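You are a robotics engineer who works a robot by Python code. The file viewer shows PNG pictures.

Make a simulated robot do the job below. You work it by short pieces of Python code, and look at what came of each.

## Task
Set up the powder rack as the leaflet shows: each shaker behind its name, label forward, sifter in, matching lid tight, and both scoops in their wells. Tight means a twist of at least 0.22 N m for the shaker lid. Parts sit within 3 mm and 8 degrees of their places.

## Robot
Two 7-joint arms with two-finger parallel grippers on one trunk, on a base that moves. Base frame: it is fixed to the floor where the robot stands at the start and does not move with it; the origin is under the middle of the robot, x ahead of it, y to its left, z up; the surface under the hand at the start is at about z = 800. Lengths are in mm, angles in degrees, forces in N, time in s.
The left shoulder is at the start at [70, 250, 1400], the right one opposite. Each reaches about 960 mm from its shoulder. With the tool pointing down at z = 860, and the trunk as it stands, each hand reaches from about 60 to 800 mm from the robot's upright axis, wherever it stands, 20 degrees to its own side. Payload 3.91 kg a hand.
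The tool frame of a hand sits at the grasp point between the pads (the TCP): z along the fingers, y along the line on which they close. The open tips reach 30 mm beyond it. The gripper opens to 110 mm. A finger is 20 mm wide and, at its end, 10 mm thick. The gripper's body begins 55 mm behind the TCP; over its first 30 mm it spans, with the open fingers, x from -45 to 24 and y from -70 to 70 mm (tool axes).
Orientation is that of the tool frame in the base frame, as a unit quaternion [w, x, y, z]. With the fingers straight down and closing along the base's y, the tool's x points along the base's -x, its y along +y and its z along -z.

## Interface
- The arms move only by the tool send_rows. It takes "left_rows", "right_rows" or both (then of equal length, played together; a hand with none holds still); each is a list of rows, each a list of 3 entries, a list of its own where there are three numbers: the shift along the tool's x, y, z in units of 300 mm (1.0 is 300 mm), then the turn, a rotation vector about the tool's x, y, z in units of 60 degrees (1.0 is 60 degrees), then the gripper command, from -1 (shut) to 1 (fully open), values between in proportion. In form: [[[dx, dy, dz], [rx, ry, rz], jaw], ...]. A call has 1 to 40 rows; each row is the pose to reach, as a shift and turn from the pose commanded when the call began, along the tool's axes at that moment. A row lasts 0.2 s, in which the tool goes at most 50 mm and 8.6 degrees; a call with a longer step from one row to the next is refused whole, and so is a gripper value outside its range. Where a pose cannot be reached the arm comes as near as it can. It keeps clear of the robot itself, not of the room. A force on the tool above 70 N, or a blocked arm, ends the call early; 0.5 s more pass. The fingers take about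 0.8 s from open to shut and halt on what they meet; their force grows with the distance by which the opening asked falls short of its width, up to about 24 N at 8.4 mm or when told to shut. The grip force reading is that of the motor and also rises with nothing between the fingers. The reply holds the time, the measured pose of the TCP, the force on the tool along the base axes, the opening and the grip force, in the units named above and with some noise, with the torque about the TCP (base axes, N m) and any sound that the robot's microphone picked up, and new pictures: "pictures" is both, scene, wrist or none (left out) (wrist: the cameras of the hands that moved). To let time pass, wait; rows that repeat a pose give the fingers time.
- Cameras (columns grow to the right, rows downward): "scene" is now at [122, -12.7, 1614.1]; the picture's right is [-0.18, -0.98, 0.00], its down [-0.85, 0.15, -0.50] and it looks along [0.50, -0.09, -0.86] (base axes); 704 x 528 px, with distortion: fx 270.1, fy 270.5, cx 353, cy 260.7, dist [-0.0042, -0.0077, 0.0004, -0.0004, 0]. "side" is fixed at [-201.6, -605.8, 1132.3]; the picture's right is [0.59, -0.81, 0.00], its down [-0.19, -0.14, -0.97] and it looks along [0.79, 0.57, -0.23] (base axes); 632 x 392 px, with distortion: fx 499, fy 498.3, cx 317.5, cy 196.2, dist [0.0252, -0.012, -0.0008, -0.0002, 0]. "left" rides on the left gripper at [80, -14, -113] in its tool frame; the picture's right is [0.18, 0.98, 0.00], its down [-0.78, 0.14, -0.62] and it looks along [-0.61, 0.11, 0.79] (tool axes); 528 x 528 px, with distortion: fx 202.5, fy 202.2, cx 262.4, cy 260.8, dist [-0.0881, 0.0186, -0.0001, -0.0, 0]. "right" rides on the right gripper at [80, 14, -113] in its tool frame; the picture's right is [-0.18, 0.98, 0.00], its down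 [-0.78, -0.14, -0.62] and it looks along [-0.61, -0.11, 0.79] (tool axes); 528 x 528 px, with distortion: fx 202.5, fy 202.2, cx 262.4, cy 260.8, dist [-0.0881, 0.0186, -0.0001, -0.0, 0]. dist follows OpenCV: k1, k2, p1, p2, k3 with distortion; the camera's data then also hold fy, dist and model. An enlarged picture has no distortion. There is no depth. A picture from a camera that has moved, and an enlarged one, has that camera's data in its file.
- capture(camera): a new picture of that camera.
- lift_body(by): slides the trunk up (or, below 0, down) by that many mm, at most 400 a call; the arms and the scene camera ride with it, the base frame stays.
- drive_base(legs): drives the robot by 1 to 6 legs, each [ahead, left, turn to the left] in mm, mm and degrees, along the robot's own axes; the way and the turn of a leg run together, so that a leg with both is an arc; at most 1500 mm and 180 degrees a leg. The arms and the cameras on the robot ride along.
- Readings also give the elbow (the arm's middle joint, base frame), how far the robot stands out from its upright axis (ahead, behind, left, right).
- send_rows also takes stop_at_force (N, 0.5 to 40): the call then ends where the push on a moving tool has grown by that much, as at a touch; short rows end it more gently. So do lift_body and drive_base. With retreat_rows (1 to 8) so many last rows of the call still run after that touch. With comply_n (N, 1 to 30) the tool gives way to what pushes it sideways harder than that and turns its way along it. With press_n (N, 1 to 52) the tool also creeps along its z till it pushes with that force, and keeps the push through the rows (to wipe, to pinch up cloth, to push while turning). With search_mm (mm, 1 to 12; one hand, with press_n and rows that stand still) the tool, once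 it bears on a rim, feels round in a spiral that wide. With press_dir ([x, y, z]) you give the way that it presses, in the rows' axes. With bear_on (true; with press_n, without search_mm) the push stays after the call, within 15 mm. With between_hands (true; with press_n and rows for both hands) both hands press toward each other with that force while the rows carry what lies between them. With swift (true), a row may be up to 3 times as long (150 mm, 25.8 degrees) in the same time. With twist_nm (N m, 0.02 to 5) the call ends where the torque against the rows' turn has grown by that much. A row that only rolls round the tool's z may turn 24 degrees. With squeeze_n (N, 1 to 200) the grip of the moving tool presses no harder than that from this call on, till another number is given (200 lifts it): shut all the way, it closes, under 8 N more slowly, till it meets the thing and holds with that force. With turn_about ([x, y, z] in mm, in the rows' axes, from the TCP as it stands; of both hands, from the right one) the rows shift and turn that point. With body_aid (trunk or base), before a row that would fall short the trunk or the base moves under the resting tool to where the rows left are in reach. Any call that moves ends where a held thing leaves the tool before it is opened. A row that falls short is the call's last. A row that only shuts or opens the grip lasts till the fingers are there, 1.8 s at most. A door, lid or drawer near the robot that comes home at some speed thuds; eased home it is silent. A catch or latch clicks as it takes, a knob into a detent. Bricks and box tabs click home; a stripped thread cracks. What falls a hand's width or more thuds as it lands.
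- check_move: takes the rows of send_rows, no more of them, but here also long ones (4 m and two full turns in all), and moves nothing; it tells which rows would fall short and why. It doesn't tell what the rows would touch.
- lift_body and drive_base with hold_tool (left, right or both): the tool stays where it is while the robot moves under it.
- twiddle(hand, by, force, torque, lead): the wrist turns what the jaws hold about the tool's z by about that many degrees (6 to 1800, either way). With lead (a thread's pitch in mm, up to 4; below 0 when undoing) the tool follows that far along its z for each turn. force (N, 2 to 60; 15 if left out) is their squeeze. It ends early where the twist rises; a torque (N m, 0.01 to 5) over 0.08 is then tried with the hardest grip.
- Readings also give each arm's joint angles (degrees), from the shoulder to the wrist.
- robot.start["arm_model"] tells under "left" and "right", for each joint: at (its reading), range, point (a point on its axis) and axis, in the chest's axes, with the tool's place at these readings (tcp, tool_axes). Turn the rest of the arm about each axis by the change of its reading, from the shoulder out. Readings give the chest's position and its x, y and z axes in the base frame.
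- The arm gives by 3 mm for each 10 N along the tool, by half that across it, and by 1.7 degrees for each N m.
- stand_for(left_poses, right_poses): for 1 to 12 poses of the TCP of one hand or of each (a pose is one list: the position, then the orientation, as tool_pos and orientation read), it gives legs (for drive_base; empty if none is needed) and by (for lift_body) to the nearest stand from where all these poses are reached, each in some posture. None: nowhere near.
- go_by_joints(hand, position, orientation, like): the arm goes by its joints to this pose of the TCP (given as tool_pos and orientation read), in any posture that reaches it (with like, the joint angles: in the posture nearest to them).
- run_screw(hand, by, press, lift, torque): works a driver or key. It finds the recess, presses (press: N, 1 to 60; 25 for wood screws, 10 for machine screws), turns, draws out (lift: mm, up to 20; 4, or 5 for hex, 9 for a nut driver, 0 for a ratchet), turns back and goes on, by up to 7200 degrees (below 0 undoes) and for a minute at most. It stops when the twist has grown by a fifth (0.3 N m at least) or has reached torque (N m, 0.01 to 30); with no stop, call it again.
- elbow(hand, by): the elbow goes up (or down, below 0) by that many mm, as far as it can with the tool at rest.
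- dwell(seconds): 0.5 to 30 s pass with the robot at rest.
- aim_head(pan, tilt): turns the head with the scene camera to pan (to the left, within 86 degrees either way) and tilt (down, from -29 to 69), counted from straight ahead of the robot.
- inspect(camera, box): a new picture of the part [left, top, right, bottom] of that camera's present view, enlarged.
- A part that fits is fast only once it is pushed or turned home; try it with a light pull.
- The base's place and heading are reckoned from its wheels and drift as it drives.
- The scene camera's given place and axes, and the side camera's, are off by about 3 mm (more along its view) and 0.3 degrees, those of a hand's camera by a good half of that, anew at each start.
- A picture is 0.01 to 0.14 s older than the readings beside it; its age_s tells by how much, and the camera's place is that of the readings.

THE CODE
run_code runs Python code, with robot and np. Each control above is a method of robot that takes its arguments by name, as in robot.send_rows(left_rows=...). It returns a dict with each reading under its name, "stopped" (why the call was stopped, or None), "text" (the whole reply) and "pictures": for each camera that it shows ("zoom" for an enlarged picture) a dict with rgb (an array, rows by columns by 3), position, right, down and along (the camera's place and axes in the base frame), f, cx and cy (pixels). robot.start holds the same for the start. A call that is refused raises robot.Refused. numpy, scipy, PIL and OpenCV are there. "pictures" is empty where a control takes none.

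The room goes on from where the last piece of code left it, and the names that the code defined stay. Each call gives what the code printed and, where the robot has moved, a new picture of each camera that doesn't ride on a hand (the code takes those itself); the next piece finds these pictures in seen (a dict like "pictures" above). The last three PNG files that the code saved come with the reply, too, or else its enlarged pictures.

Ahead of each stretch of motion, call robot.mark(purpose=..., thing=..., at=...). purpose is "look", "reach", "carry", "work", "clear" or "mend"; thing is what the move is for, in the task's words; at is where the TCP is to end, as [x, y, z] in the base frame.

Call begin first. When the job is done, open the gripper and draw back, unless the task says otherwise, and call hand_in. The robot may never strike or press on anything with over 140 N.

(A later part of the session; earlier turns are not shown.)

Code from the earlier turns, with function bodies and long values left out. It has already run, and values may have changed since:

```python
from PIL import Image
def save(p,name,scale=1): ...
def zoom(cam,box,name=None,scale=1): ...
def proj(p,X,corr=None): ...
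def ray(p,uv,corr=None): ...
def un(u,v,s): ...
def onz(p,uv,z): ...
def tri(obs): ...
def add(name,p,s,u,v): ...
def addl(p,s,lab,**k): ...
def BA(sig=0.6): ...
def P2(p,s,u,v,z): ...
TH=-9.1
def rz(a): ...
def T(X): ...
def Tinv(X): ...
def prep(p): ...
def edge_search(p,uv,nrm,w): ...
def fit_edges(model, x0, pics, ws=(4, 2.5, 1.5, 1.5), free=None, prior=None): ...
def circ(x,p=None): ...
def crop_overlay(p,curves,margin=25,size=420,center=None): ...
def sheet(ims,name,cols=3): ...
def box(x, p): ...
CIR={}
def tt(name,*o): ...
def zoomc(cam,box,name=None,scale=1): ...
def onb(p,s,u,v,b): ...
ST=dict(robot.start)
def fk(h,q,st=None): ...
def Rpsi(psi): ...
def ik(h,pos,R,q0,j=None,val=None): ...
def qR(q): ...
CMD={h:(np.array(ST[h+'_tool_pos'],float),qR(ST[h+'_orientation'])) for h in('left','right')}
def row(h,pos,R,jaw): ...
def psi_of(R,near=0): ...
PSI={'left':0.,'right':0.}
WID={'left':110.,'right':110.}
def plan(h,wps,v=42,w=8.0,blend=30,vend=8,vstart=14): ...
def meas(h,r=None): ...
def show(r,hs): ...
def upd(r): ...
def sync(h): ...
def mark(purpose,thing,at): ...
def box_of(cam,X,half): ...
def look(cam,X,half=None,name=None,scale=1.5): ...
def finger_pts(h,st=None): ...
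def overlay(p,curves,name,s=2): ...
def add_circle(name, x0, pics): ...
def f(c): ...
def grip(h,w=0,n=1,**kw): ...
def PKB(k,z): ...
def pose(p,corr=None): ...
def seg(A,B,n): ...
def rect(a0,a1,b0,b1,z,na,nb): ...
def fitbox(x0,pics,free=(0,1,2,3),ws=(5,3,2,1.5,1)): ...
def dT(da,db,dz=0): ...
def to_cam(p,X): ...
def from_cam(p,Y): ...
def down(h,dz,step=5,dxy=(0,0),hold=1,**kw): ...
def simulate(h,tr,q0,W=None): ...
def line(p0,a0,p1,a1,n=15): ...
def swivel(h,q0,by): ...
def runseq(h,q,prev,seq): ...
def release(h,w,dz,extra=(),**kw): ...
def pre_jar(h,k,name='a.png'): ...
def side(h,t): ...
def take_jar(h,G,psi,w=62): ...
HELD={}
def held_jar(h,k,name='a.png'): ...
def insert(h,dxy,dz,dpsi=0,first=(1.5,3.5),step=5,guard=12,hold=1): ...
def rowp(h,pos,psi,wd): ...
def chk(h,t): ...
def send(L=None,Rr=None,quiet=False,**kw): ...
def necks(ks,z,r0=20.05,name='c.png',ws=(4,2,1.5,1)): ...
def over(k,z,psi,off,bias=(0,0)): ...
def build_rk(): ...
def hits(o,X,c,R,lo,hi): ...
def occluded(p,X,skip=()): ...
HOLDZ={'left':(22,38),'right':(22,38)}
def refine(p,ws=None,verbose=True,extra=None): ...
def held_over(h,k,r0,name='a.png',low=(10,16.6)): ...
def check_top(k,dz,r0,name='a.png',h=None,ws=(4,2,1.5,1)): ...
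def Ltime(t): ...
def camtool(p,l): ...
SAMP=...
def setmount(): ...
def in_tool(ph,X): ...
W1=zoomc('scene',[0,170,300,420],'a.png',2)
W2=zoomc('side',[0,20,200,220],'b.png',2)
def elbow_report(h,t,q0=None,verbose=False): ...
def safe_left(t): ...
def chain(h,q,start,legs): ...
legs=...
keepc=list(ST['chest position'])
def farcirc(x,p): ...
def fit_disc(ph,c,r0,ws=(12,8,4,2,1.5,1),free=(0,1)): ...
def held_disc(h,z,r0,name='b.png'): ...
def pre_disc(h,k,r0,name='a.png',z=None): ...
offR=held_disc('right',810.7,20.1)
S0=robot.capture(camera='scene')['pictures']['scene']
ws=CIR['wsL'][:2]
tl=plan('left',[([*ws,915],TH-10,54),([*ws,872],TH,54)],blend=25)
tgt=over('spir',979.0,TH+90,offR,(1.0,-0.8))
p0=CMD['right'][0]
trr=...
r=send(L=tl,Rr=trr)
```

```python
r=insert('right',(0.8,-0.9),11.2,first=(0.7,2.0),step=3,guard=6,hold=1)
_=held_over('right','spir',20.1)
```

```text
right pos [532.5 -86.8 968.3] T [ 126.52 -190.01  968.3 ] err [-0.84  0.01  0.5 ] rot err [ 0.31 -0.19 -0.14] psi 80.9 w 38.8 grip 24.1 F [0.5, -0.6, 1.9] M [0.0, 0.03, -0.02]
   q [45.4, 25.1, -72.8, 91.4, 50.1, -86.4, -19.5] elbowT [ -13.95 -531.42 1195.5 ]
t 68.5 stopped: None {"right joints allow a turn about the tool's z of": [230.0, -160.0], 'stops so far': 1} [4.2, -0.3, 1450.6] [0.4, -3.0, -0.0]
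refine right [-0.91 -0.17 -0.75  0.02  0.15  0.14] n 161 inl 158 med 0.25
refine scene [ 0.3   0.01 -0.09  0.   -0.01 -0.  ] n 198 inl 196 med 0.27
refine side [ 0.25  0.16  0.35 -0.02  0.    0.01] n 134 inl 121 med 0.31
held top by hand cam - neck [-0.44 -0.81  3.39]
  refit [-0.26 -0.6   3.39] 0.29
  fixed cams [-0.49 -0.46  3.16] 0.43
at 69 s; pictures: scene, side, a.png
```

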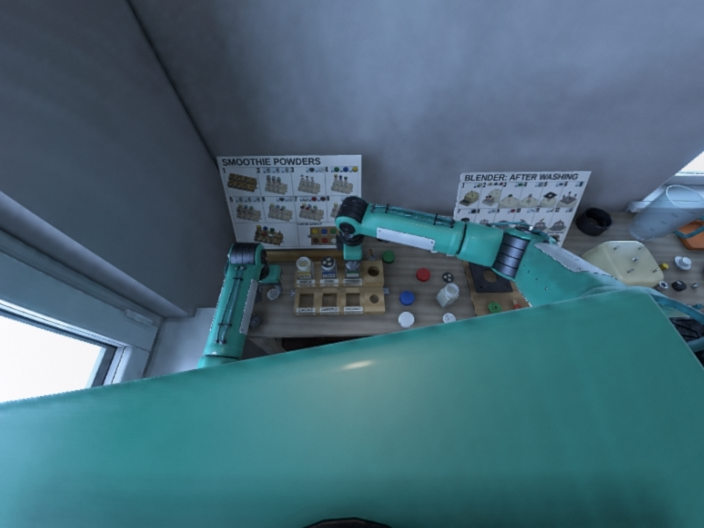

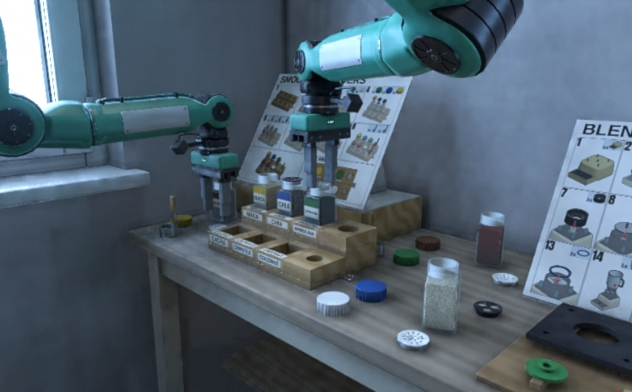

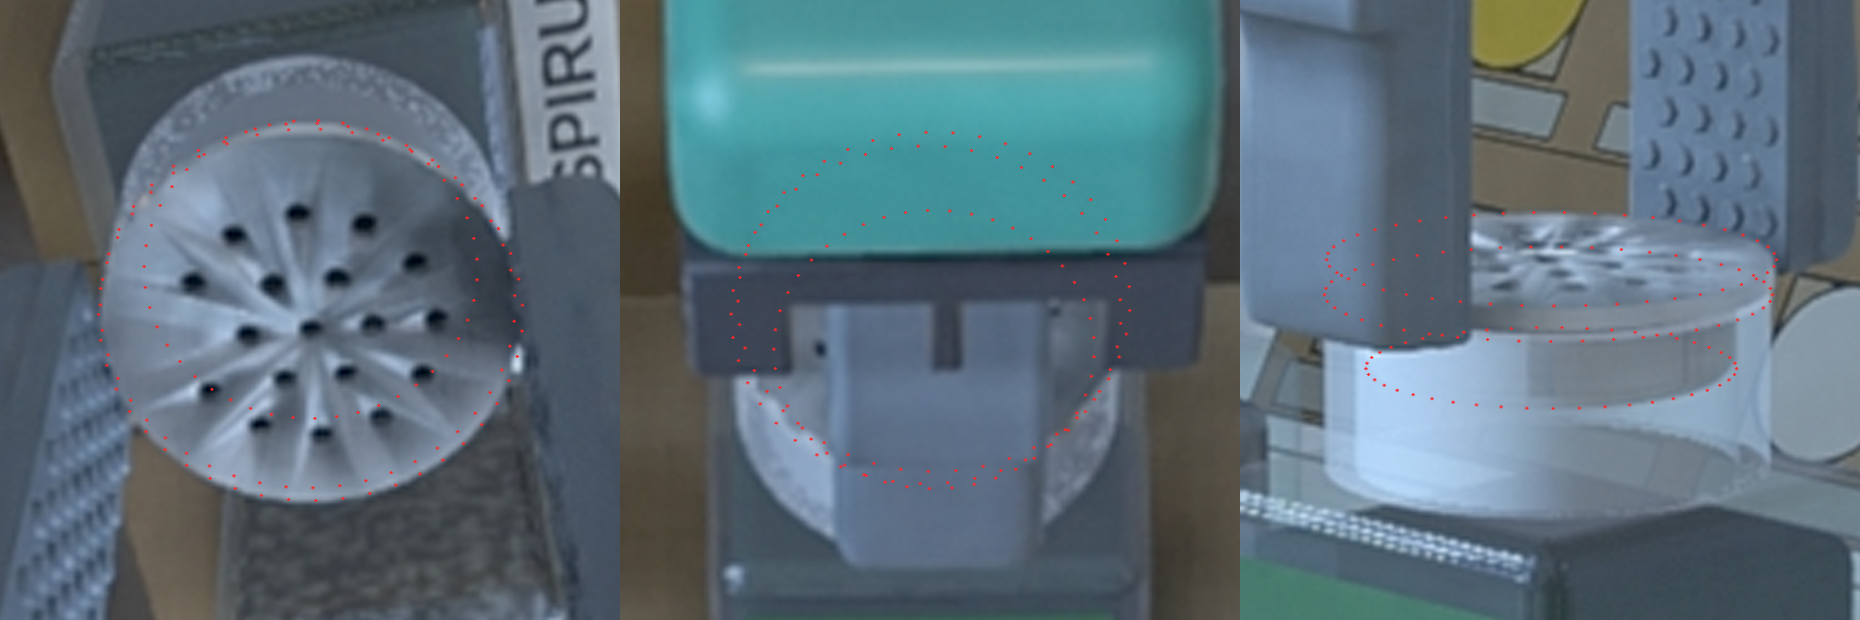

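```python
def pad(t,h,n):
    return [(CMD[h][0],PSI[h],WID[h])]*(n-len(t))+t
GL=CMD['left'][0]+CMD['left'][1]@(np.array([-1.3,1.3,63.5])-[0,0,26.0])
bl=CIR['lid_blue'][:2]
trr=release('right',52,26,extra=[(Tinv([75,-320,965]),TH+160,62),([*bl,880],TH+180,64)],blend=[10,40])
tl=plan('left',[(GL+[0,0,12],PSI['left'],52),(GL,PSI['left'],52)],v=15,blend=5)
assert safe_left(tl) and chk('right',trr)
mark('reach','white sifter',GL)
r=send(L=tl,Rr=trr)
o=pre_disc('left','wsL',20.1,'c.png')
x=check_top('spir',2,20.1)
```

```text
left {'maxb': 107, 'minz': 1063, 'j6': -91, 'j7': (4, 4), 'j2': 4, 'corner': 165, 'end': array([-288.,  105., 1064.]), 'q': array([ 12.,   4., -14.,  76.,   6., -87.,   4.])}
check right every row is in reach
left pos [529.6 190.3 834.8] T [ 79.84  83.14 834.8 ] err [0.58 0.5  0.3 ] rot err [-0.21  0.25 -0.3 ] psi -9.1 w 51.5 grip 0.1 F [-0.2, -0.3, 0.1] M [0.05, -0.02, -0.01]
   q [11.3, 3.8, -14.2, 77.4, 6.7, -87.5, 3.5] elbowT [-288.99  103.26 1063.1 ]
right pos [ 429.2 -254.5  879.2] T [  51.05 -371.94  879.2 ] err [-1.66 -0.14 -0.8 ] rot err [-0.11  0.12 -0.08] psi 170.9 w 63.6 grip 0.1 F [0.2, 0.0, 0.2] M [0.0, 0.01, 0.0]
   q [44.2, 48.2, -91.2, 100.8, 50.1, -63.5, -107.9] elbowT [ -64.6  -677.37 1247.7 ]
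t 72.5 stopped: None {"left joints allow a turn about the tool's z of": [210.0, -70.0], "right joints allow a turn about the tool's z of": [350.0, -70.0], 'stops so far': 1} [4.4, -1.0, 1449.2] [0.4, -3.0, -0.0]
wsL [527.28 189.08 810.52  20.1 ] 0.25 in tool [ 1.57  0.42 23.69] free z [ 0.49  0.66 25.15] 0.15
spir top - neck [-0.32 -0.44  2.09] 0.2
at 73 s; pictures: scene, side, c.png, a.png
```

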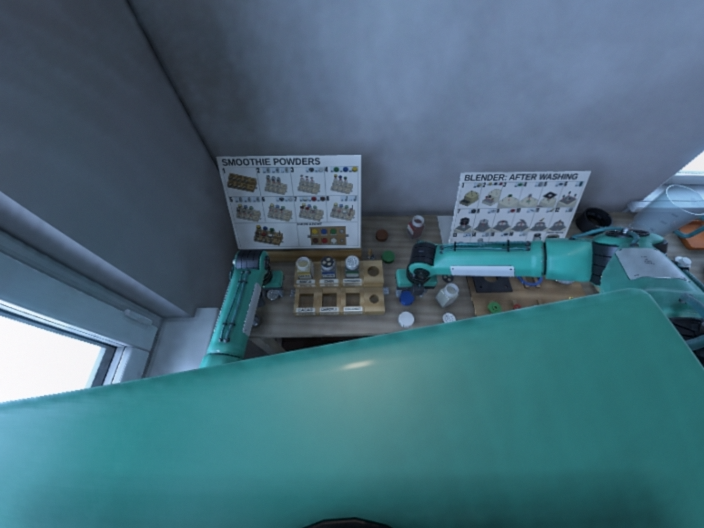

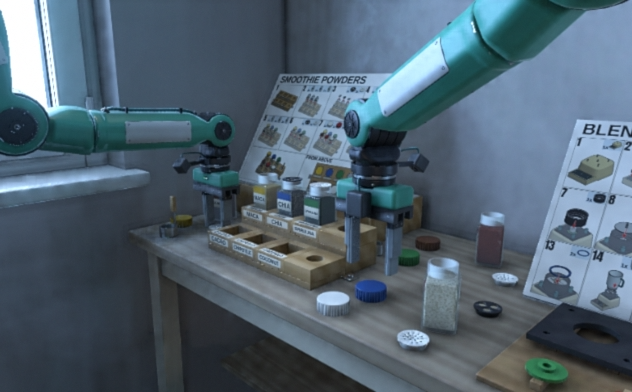

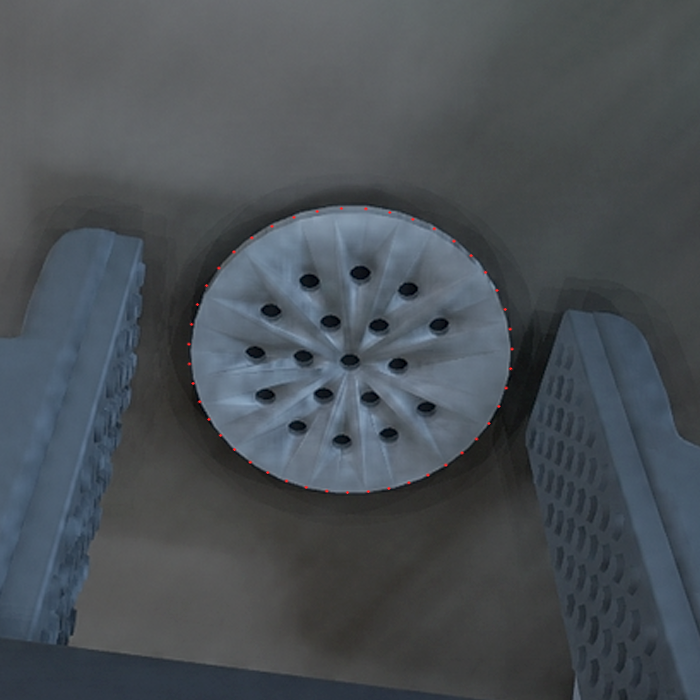

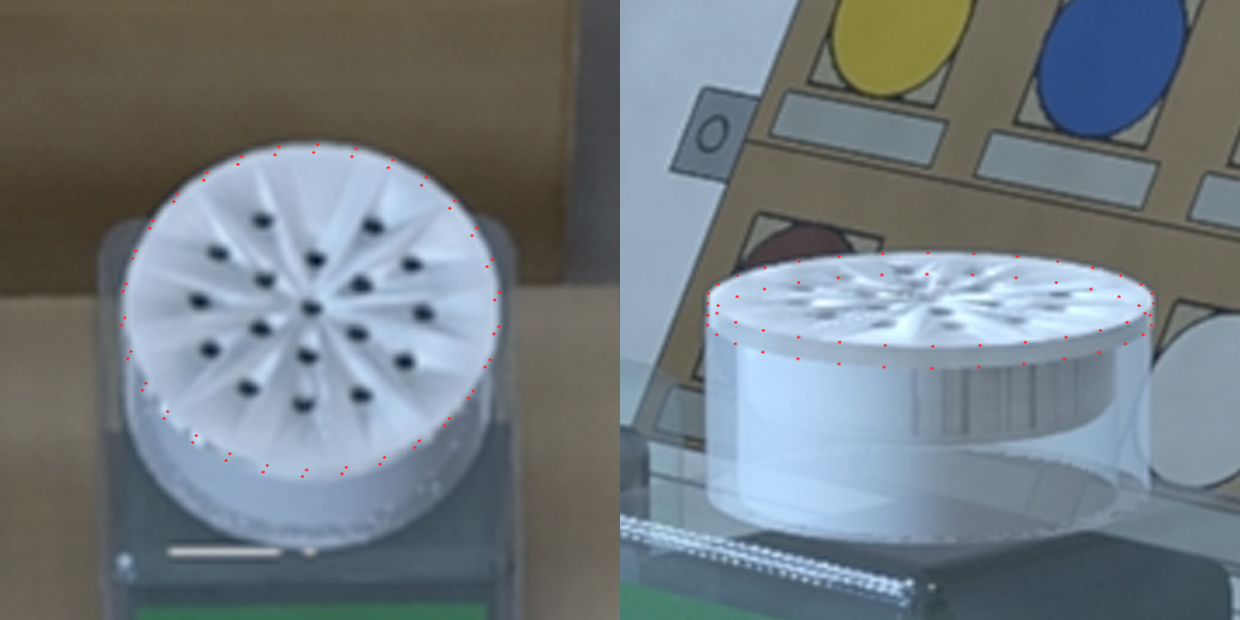

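```python
def held_disc(h,z,r0,name='b.png'):
    p,R=meas(h); ph=look(h,[p[0],p[1],z],70); SAMP[h].append(camtool(ph,ST)); setmount()
    x,m=fit_disc(ph,[p[0],p[1],z],r0); x2,m2=fit_disc(ph,x[:3],r0,ws=(2,2,2),free=(0,1,2))
    o1,o2=in_tool(ph,x[:3]),in_tool(ph,x2[:3]); print('disc in tool',o1,round(m,2),'| free z',o2,round(m2,2))
    X=0.3*x[:3]+0.7*x2[:3] if abs(o1[2]-o2[2])<2.5 else x[:3]
    off=in_tool(ph,X); HELD[h]=(to_cam(ph,X),off,ph,x2)
    if name: Image.fromarray(crop_overlay(ph,[circ(x2)[0][::2]],70,700)).save(name)
    return off
r=grip('left'); assert 37<r['left_width']<42.5
off=held_disc('left',810.7,20.1,None)
tgt=over('maca',938.6+14.5+off[2],TH,off,(0.5,0.5)); p0=CMD['left'][0]
tl=plan('left',[(Tinv([84,72,935]),TH,0),(Tinv([112,25,992]),TH,0),([*tgt[:2],992],TH,0),(tgt,TH,0)],blend=[30,25,10])
for p,a,w in tl: print(T(p).round(0),end=' ')
assert safe_left(tl) and chk('left',tl)
mark('carry','white sifter',tgt-[0,0,10])
r=send(L=tl)
_=held_over('left','maca',20.1)
```

```text
left pos [529.3 190.  835. ] T [ 79.59  82.8  835.  ] err [0.28 0.2  0.5 ] rot err [-0.23  0.02 -0.3 ] psi -9.1 w 38.8 grip 23.8 F [-0.4, 0.0, 0.3] M [-0.04, 0.0, 0.0]
   q [11.1, 3.8, -14.2, 77.7, 6.5, -87.3, 3.6] elbowT [-294.36  103.31 1062.7 ]
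t 73.6 stopped: None {"left joints allow a turn about the tool's z of": [210.0, -70.0], 'stops so far': 1} [4.4, -1.0, 1449.2] [0.4, -3.0, -0.0]
disc in tool [ 1.02 -0.42 24.23] 0.24 | free z [ 0.19 -0.22 25.37] 0.22
[ 80.  81. 851.] [ 81.  78. 879.] [ 84.  73. 919.] [ 94.  56. 955.] [108.  31. 982.] [117.   3. 992.] [123. -21. 992.] [126. -36. 987.] [126. -37. 978.] left {'maxb': 105, 'minz': 1062, 'j6': -109, 'j7': (4, 13), 'j2': -6, 'corner': 166, 'end': array([-225.,   42., 1083.]), 'q': array([  20.,   -6.,  -21.,   86.,    1., -106.,   13.])}
check left every row is in reach
left pos [555.3  63.5 979.1] T [125.27 -38.   979.1 ] err [-1.25 -0.62  0.97] rot err [-0.23  0.02 -0.3 ] psi -9.1 w 38.8 grip 24.0 F [0.2, 0.6, 0.5] M [0.01, 0.0, 0.01]
   q [19.2, -6.2, -20.8, 86.9, 1.5, -106.7, 12.6] elbowT [-232.47   43.15 1081.7 ]
t 76.4 stopped: None {"left joints allow a turn about the tool's z of": [230.0, -10.0], 'stops so far': 1} [5.3, -2.6, 1449.7] [0.4, -3.0, -0.0]
refine left [ 1.2  -0.5  -0.48  0.11  0.16 -0.03] n 149 inl 144 med 0.28
refine scene [ 0.2  -0.07  0.08 -0.01 -0.    0.01] n 243 inl 227 med 0.25
refine side [ 0.12  0.12  0.1   0.    0.01 -0.  ] n 106 inl 100 med 0.32
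held top by hand cam - neck [ 0.12 -1.67 15.14]
  refit [-0.17 -1.71 15.14] 0.53
  fixed cams [-0.42 -2.17 16.07] 0.51
at 76 s; pictures: scene, side, a.png
```

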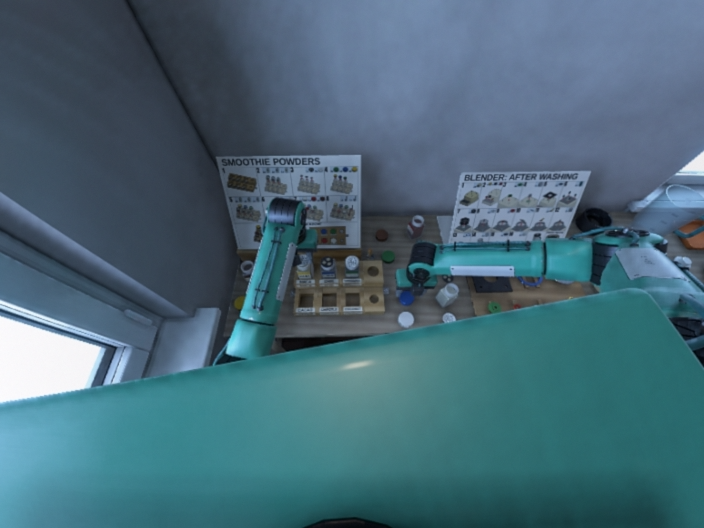

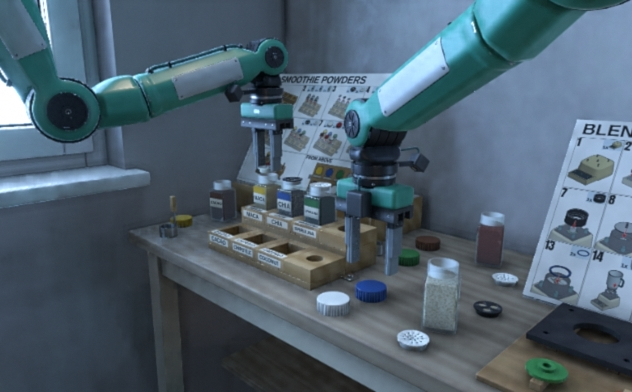

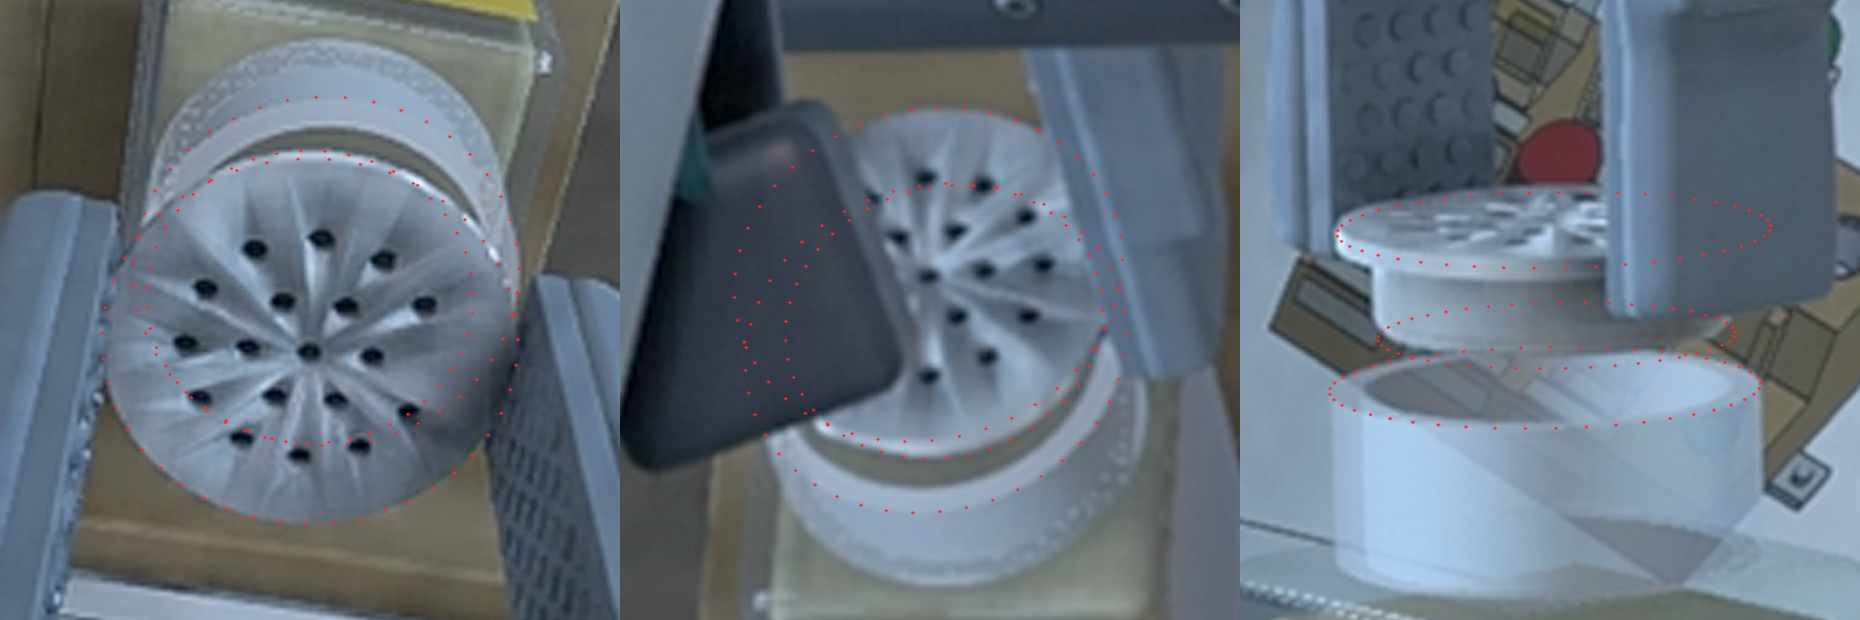

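```python
r=insert('left',(0.3,1.7),11.3,first=(0.7,2.0),step=3,guard=6,hold=1)
_=held_over('left','maca',20.1)
oR=pre_disc('right','lid_blue',23.8,'c.png',z=818.2)
```

```text
left pos [557.2  65.9 968.6] T [126.76 -35.33 968.6 ] err [0.08 0.15 1.77] rot err [-0.23  0.02 -0.3 ] psi -9.1 w 38.8 grip 24.4 F [-0.6, 0.1, 0.8] M [0.02, -0.01, -0.02]
   q [19.0, -5.9, -20.7, 85.6, 1.5, -105.1, 12.5] elbowT [-233.51   42.68 1083.4 ]
t 78.0 stopped: None {"left joints allow a turn about the tool's z of": [220.0, -10.0], 'stops so far': 1} [5.3, -2.6, 1449.8] [0.4, -3.0, -0.0]
refine left [ 0.71 -0.42 -0.3  -0.    0.08 -0.15] n 137 inl 130 med 0.24
refine scene [ 0.17 -0.08  0.11 -0.01 -0.    0.01] n 244 inl 235 med 0.24
refine side [0.12 0.13 0.1  0.   0.01 0.  ] n 106 inl 98 med 0.34
held top by hand cam - neck [0.3  1.11 4.15]
  refit [0.26 0.89 4.15] 0.4
  fixed cams [0.43 1.18 3.24] 0.47
lid_blue [ 429.41 -254.41  818.2    23.8 ] 0.23 in tool [ 2.44 -1.54 60.84] free z [ 2.13 -1.56 61.37] 0.24
at 78 s; pictures: scene, side, a.png, c.png
```

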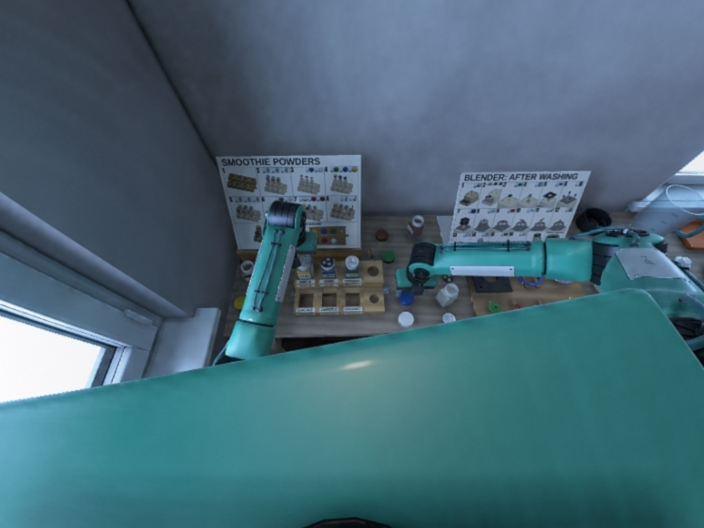

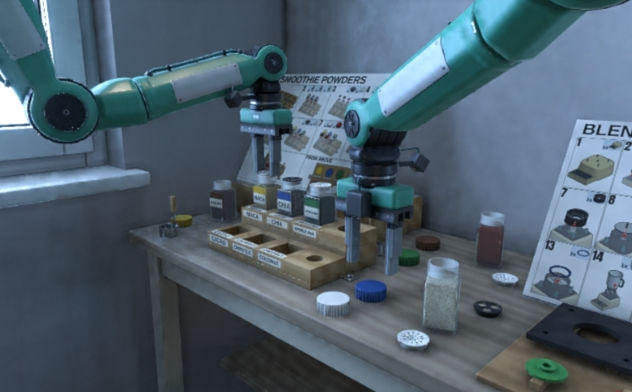

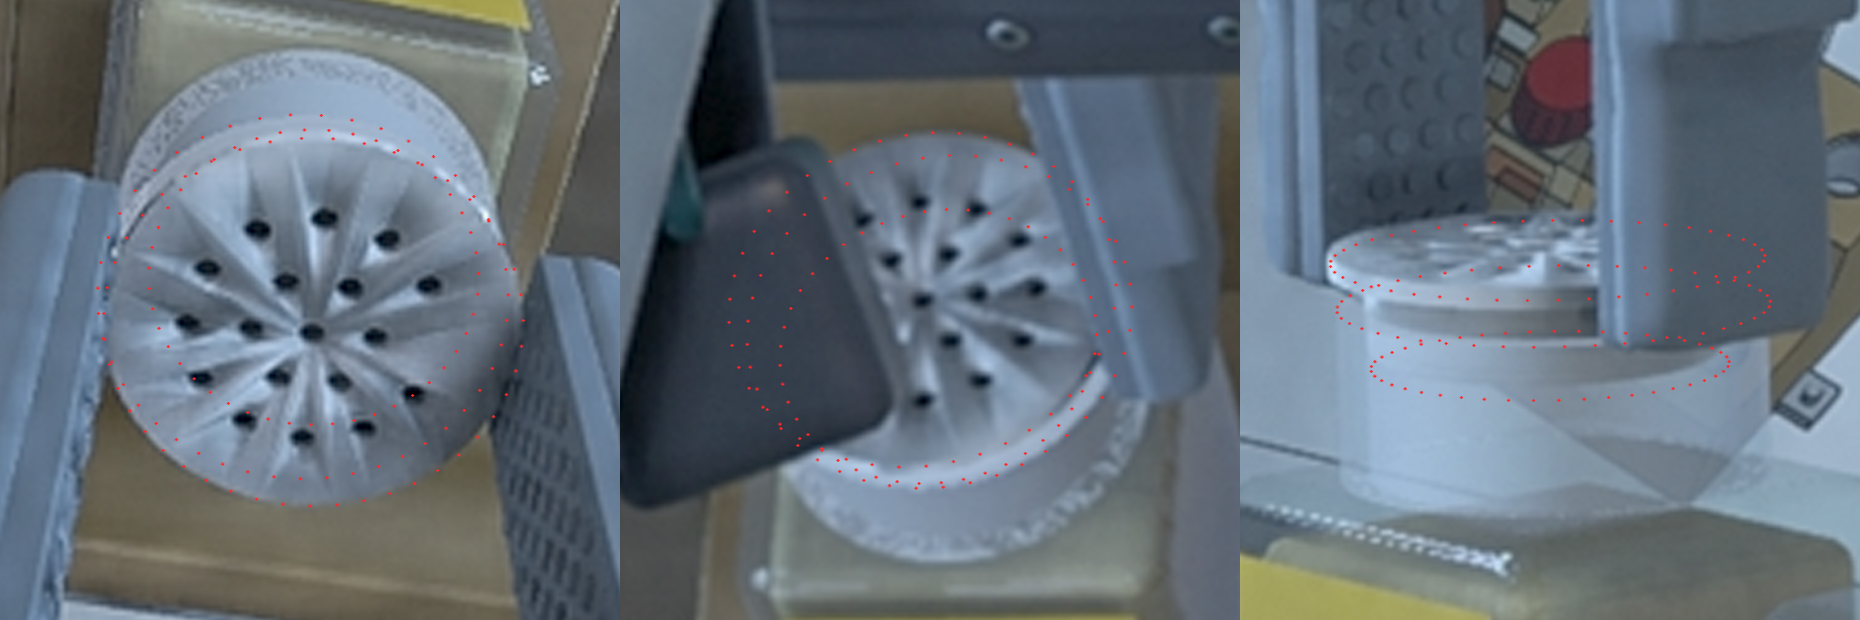

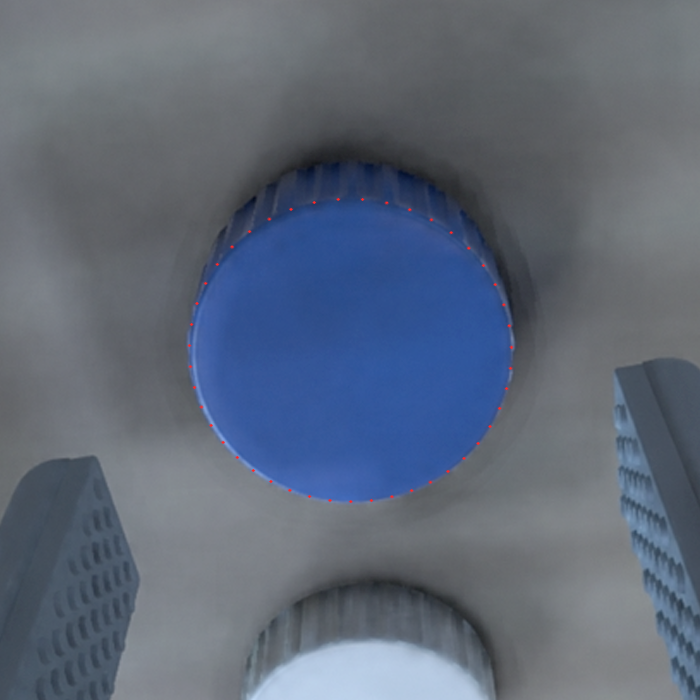

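```python
X=tt('hub',(W1,2,1205,228),(W2,2,900,130)); print(X-[524.9,122.4,1173.7],np.linalg.norm(X-[524.9,122.4,1173.7]))
Wl=look('side',Tinv([20,200,930]),110,'a.png',2.2); Ws=look('scene',Tinv([20,200,930]),90,'b.png',2)
wall=[np.array([Tinv([a,b,z]) for a in np.linspace(-40,440,49)]) for b,z in ((255,931),)]+[np.array([Tinv([-40,255,z]) for z in np.linspace(931,1300,38)]),np.array([Tinv([a,199,931]) for a in np.linspace(-300,-13,30)]+[Tinv([-13,b,931]) for b in np.linspace(199,255,8)]),np.array([Tinv([440,255,z]) for z in np.linspace(931,1300,38)])]
overlay(Wl,wall,'a.png',2.2); overlay(Ws,wall,'b.png',2)
```

```text
hub [ 489.66   97.97 1175.18] T [  55.    -14.35 1175.18] [0.7 0.7]
[-35.24 -24.43   1.48] 42.91200706236829
at 78 s; pictures: a.png, b.png
```

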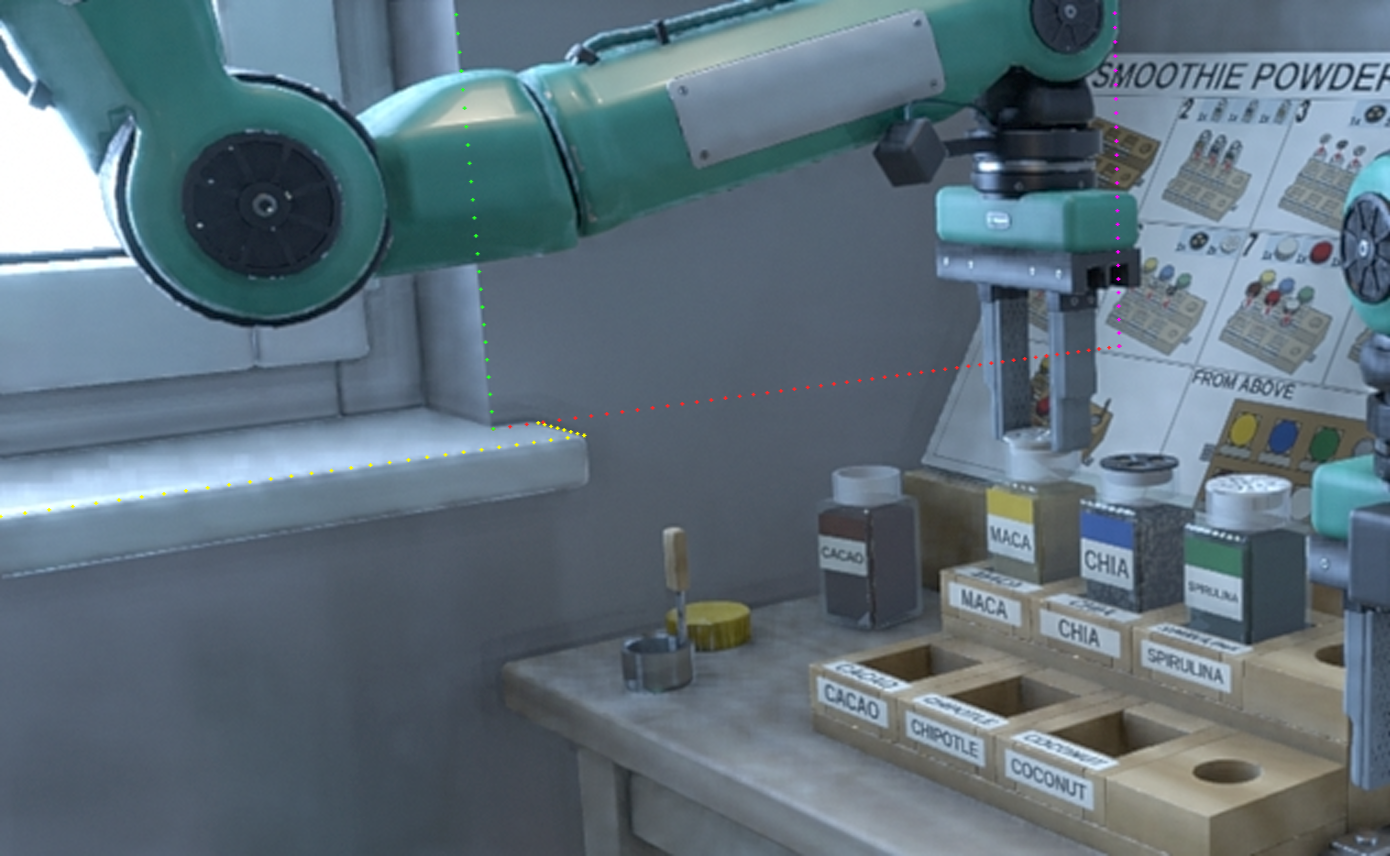

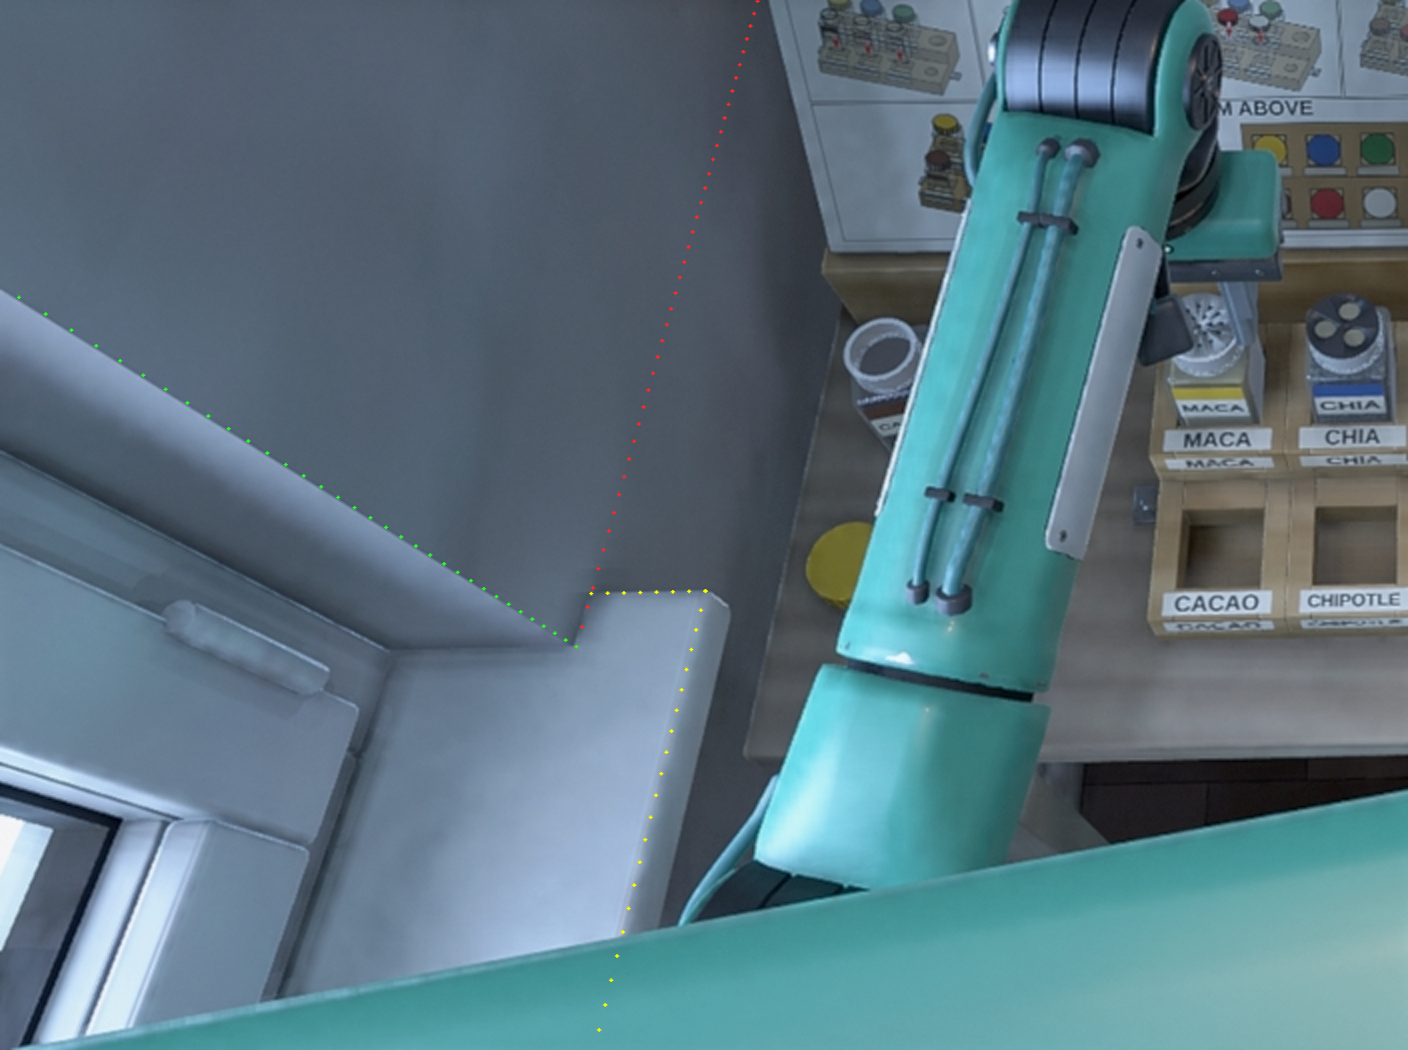

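```python
yl=CIR['lid_yellow'][:2]
tl=release('left',52,22,extra=[(Tinv([95,60,968]),TH+5,58),([*yl,925],TH+10,62),([*yl,880],TH+10,62)],blend=[10,40,30],v=36)
for p,a,w in tl: print(T(p).round(0),end=' ')
GR=CMD['right'][0]+CMD['right'][1]@(np.array([2.3,-1.55,61.1])-[0,0,16.0])
trr=pad(plan('right',[(GR+[0,0,20],PSI['right'],62),(GR,PSI['right'],60)],v=18,blend=5),'right',8)
o,_q=elbow_report('left',tl,verbose=True); assert o['maxb']<=244 and o['j6']>=-110 and o['corner']>=75 and chk('left',tl)
mark('reach','blue lid',GR)
r=send(L=tl,Rr=trr)
x=check_top('maca',2,20.1)
oR=pre_disc('right','lid_blue',23.8,'b.png',z=818.2); oL=pre_disc('left','lid_yellow',23.8,'c.png',z=818.2)
```

```text
[127. -35. 967.] [127. -35. 967.] [127. -35. 982.] [119. -12. 984.] [108.  20. 977.] [ 97.  52. 969.] [ 86.  83. 960.] [ 73. 113. 949.] [ 61. 143. 938.] [ 51. 168. 925.] [ 47. 178. 905.] [ 46. 179. 889.] [ 46. 179. 880.] left {'maxb': 145, 'minz': 1062, 'j6': -108, 'j7': (5, 13), 'j2': -6, 'corner': 84, 'end': array([-322.,  143., 1062.]), 'q': array([  8.,  10.,  -4.,  88.,  10., -94.,   5.])}
check left every row is in reach
left pos [513.  291.  880.1] T [ 47.52 179.95 880.1 ] err [1.44 0.4  0.1 ] rot err [-0.12  0.11 -0.1 ] psi 0.9 w 61.4 grip 0.1 F [-0.1, 0.3, 0.4] M [-0.01, 0.03, 0.04]
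   q [7.2, 9.7, -4.5, 88.2, 10.3, -94.6, 5.0] elbowT [-326.45  145.57 1059.9 ]
right pos [ 431.1 -252.7  834.2] T [  52.64 -369.86  834.2 ] err [-2.28  0.49 -0.7 ] rot err [ 0.01  0.11 -0.3 ] psi 170.9 w 59.8 grip 0.1 F [0.4, 0.0, -0.6] M [0.01, 0.0, -0.01]
   q [42.6, 44.8, -93.3, 93.9, 48.9, -58.7, -108.6] elbowT [ -63.2  -656.39 1229.6 ]
t 81.5 stopped: None {"left joints allow a turn about the tool's z of": [210.0, -80.0], "right joints allow a turn about the tool's z of": [350.0, -90.0], 'stops so far': 1} [4.7, -0.8, 1448.9] [0.4, -3.0, -0.0]
maca top - neck [0.09 0.43 2.01] 0.2
lid_blue [ 431.47 -254.35  818.2    23.8 ] 0.5 in tool [ 1.26  1.43 15.76] free z [ 0.13  1.09 17.1 ] 0.16
lid_yellow [512.51 290.96 818.2   23.8 ] 0.19 in tool [-0.63  0.69 61.82] free z [-0.17  0.6  61.1 ] 0.21
at 81 s; pictures: scene, side, a.png, b.png, c.png
```

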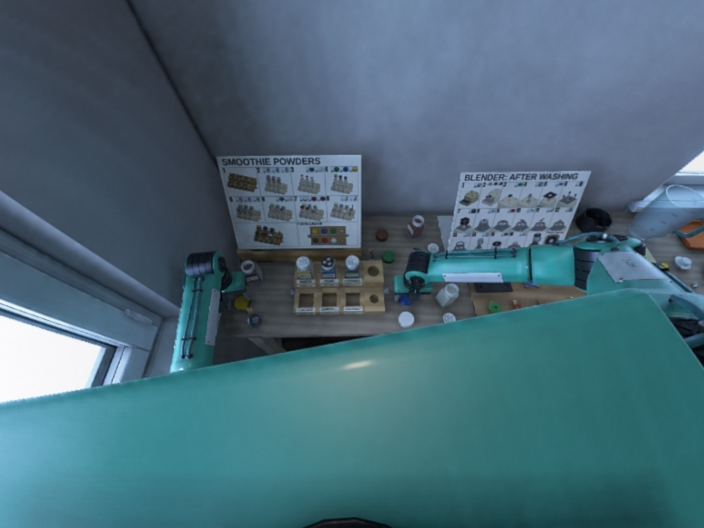

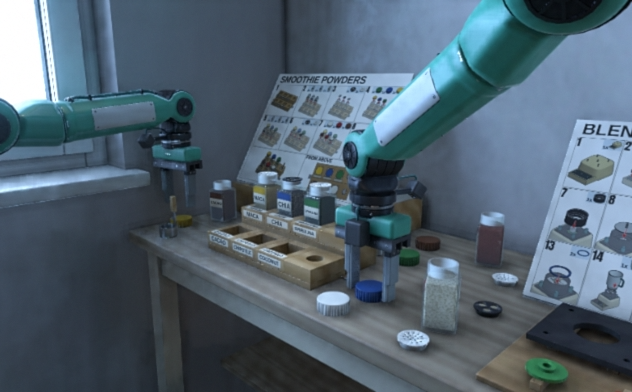

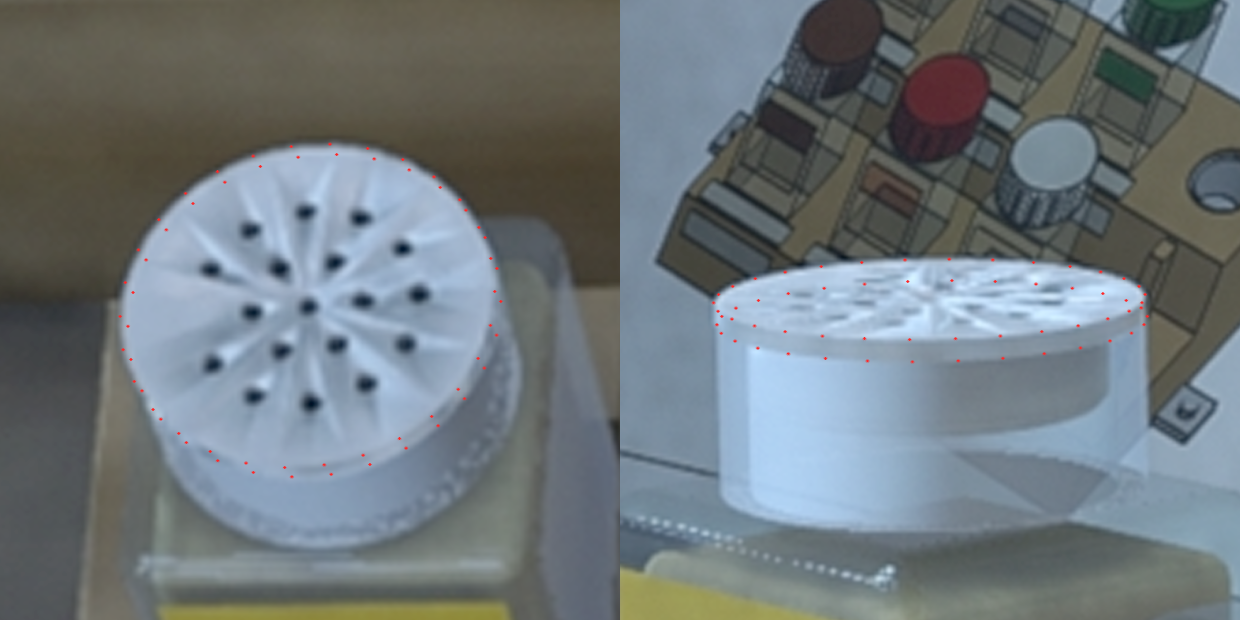

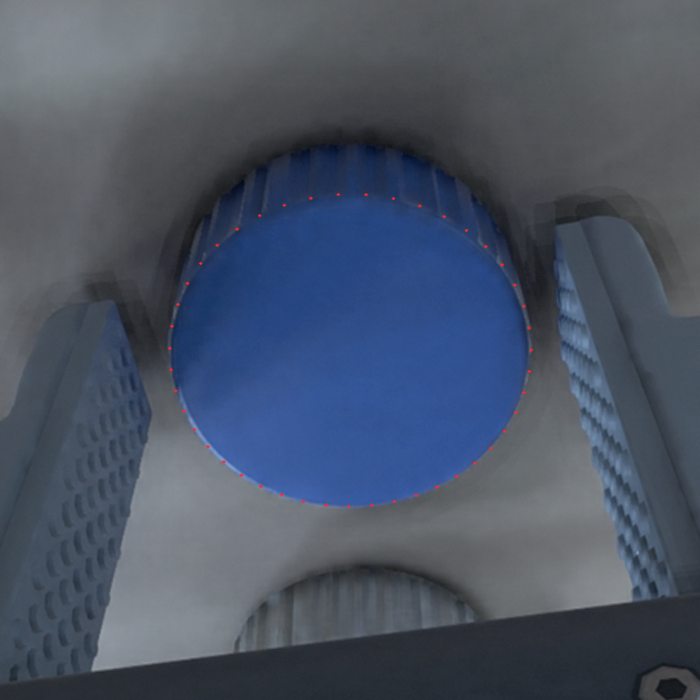

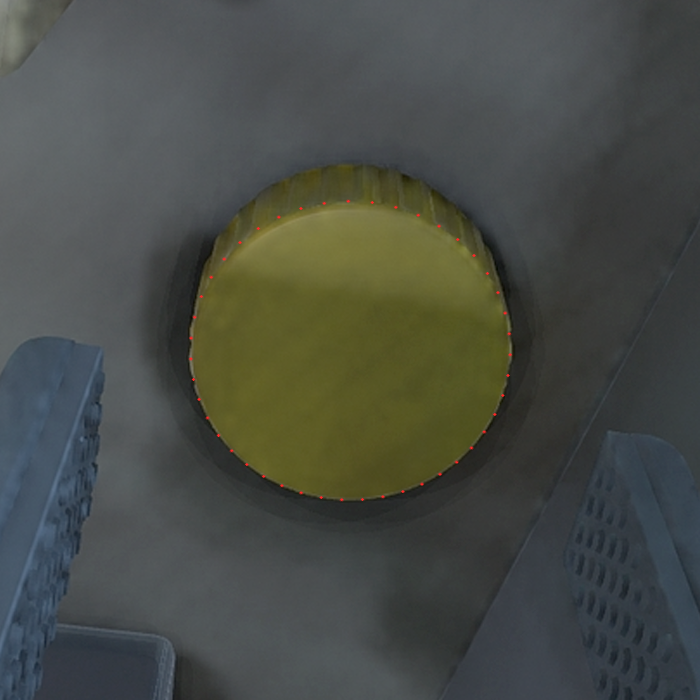

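```python
r=grip('right'); assert 45<r['right_width']<50
HOLDZ['right']=(14,36)
off=held_disc('right',818.2,23.8,None)
A0=205.
tgt=over('chia',963+off[2],A0,off,(1.0,-0.3)); p0=CMD['right'][0]
trr=plan('right',[(Tinv([60,-360,930]),175,0),(Tinv([112,-240,996]),190,0),([*tgt[:2],996],A0,0),(tgt,A0,0)],blend=[40,30,12])
for p,a,w in trr: print(T(p).round(0),end=' ')
elbow_report('right',trr,verbose=True); assert chk('right',trr)
mark('carry','blue lid',tgt-[0,0,16])
r=send(Rr=trr)
_=held_over('right','chia',23.8,low=(17.5,24))
```

```text
right pos [ 430.7 -253.   834.3] T [  52.29 -370.22  834.3 ] err [-2.68  0.19 -0.6 ] rot err [ 0.02  0.23 -0.19] psi 170.9 w 46.6 grip 24.0 F [-0.7, 0.2, 0.4] M [-0.01, 0.02, 0.01]
   q [42.6, 44.9, -93.2, 93.8, 49.3, -58.6, -108.8] elbowT [ -63.2  -656.39 1229.6 ]
t 82.5 stopped: None {"right joints allow a turn about the tool's z of": [350.0, -90.0], 'stops so far': 1} [4.7, -0.8, 1448.9] [0.4, -3.0, -0.0]
disc in tool [-0.06 -0.09 17.15] 0.34 | free z [-0.79 -0.02 18.17] 0.36
[  56. -368.  851.] [  57. -365.  879.] [  61. -357.  918.] [  73. -330.  946.] [  88. -296.  965.] [ 102. -262.  984.] [ 113. -224.  995.] [ 119. -185.  996.] [ 122. -153.  996.] [ 125. -129.  996.] [ 127. -114.  990.] [ 127. -113.  981.] right {'maxb': -464, 'minz': 1237, 'j6': -79, 'j7': (-134, -110), 'j2': 16, 'corner': 244, 'end': array([  46., -464., 1260.]), 'q': array([  61.,   16.,  -92.,   84.,   63.,  -77., -134.])}
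check right every row is in reach
right pos [542.7 -10.7 979.8] T [ 124.56 -113.26  979.8 ] err [-2.49  0.35 -1.06] rot err [ 0.05 -0.22  0.07] psi 205.0 w 46.6 grip 23.9 F [0.1, 0.2, -0.2] M [0.03, 0.02, -0.03]
   q [60.2, 16.7, -91.3, 84.9, 61.6, -78.1, -133.5] elbowT [  42.   -466.56 1253.8 ]
t 85.4 stopped: None {"right joints allow a turn about the tool's z of": [330.0, -40.0], 'stops so far': 1} [5.2, 1.9, 1448.8] [0.4, -3.0, -0.0]
refine right [-1.11 -1.43 -0.7  -0.21  0.03  0.14] n 73 inl 73 med 0.2
refine scene [ 0.29 -0.01 -0.06  0.   -0.01 -0.  ] n 200 inl 199 med 0.31
refine side [ 0.24  0.19  0.3  -0.02  0.01  0.01] n 149 inl 136 med 0.31
held top by hand cam - neck [-2.9  -0.5  22.25]
  refit [-2.47 -0.19 22.25] 0.38
  fixed cams [-1.16 -0.45 23.19] 0.84
at 85 s; pictures: scene, side, a.png
```

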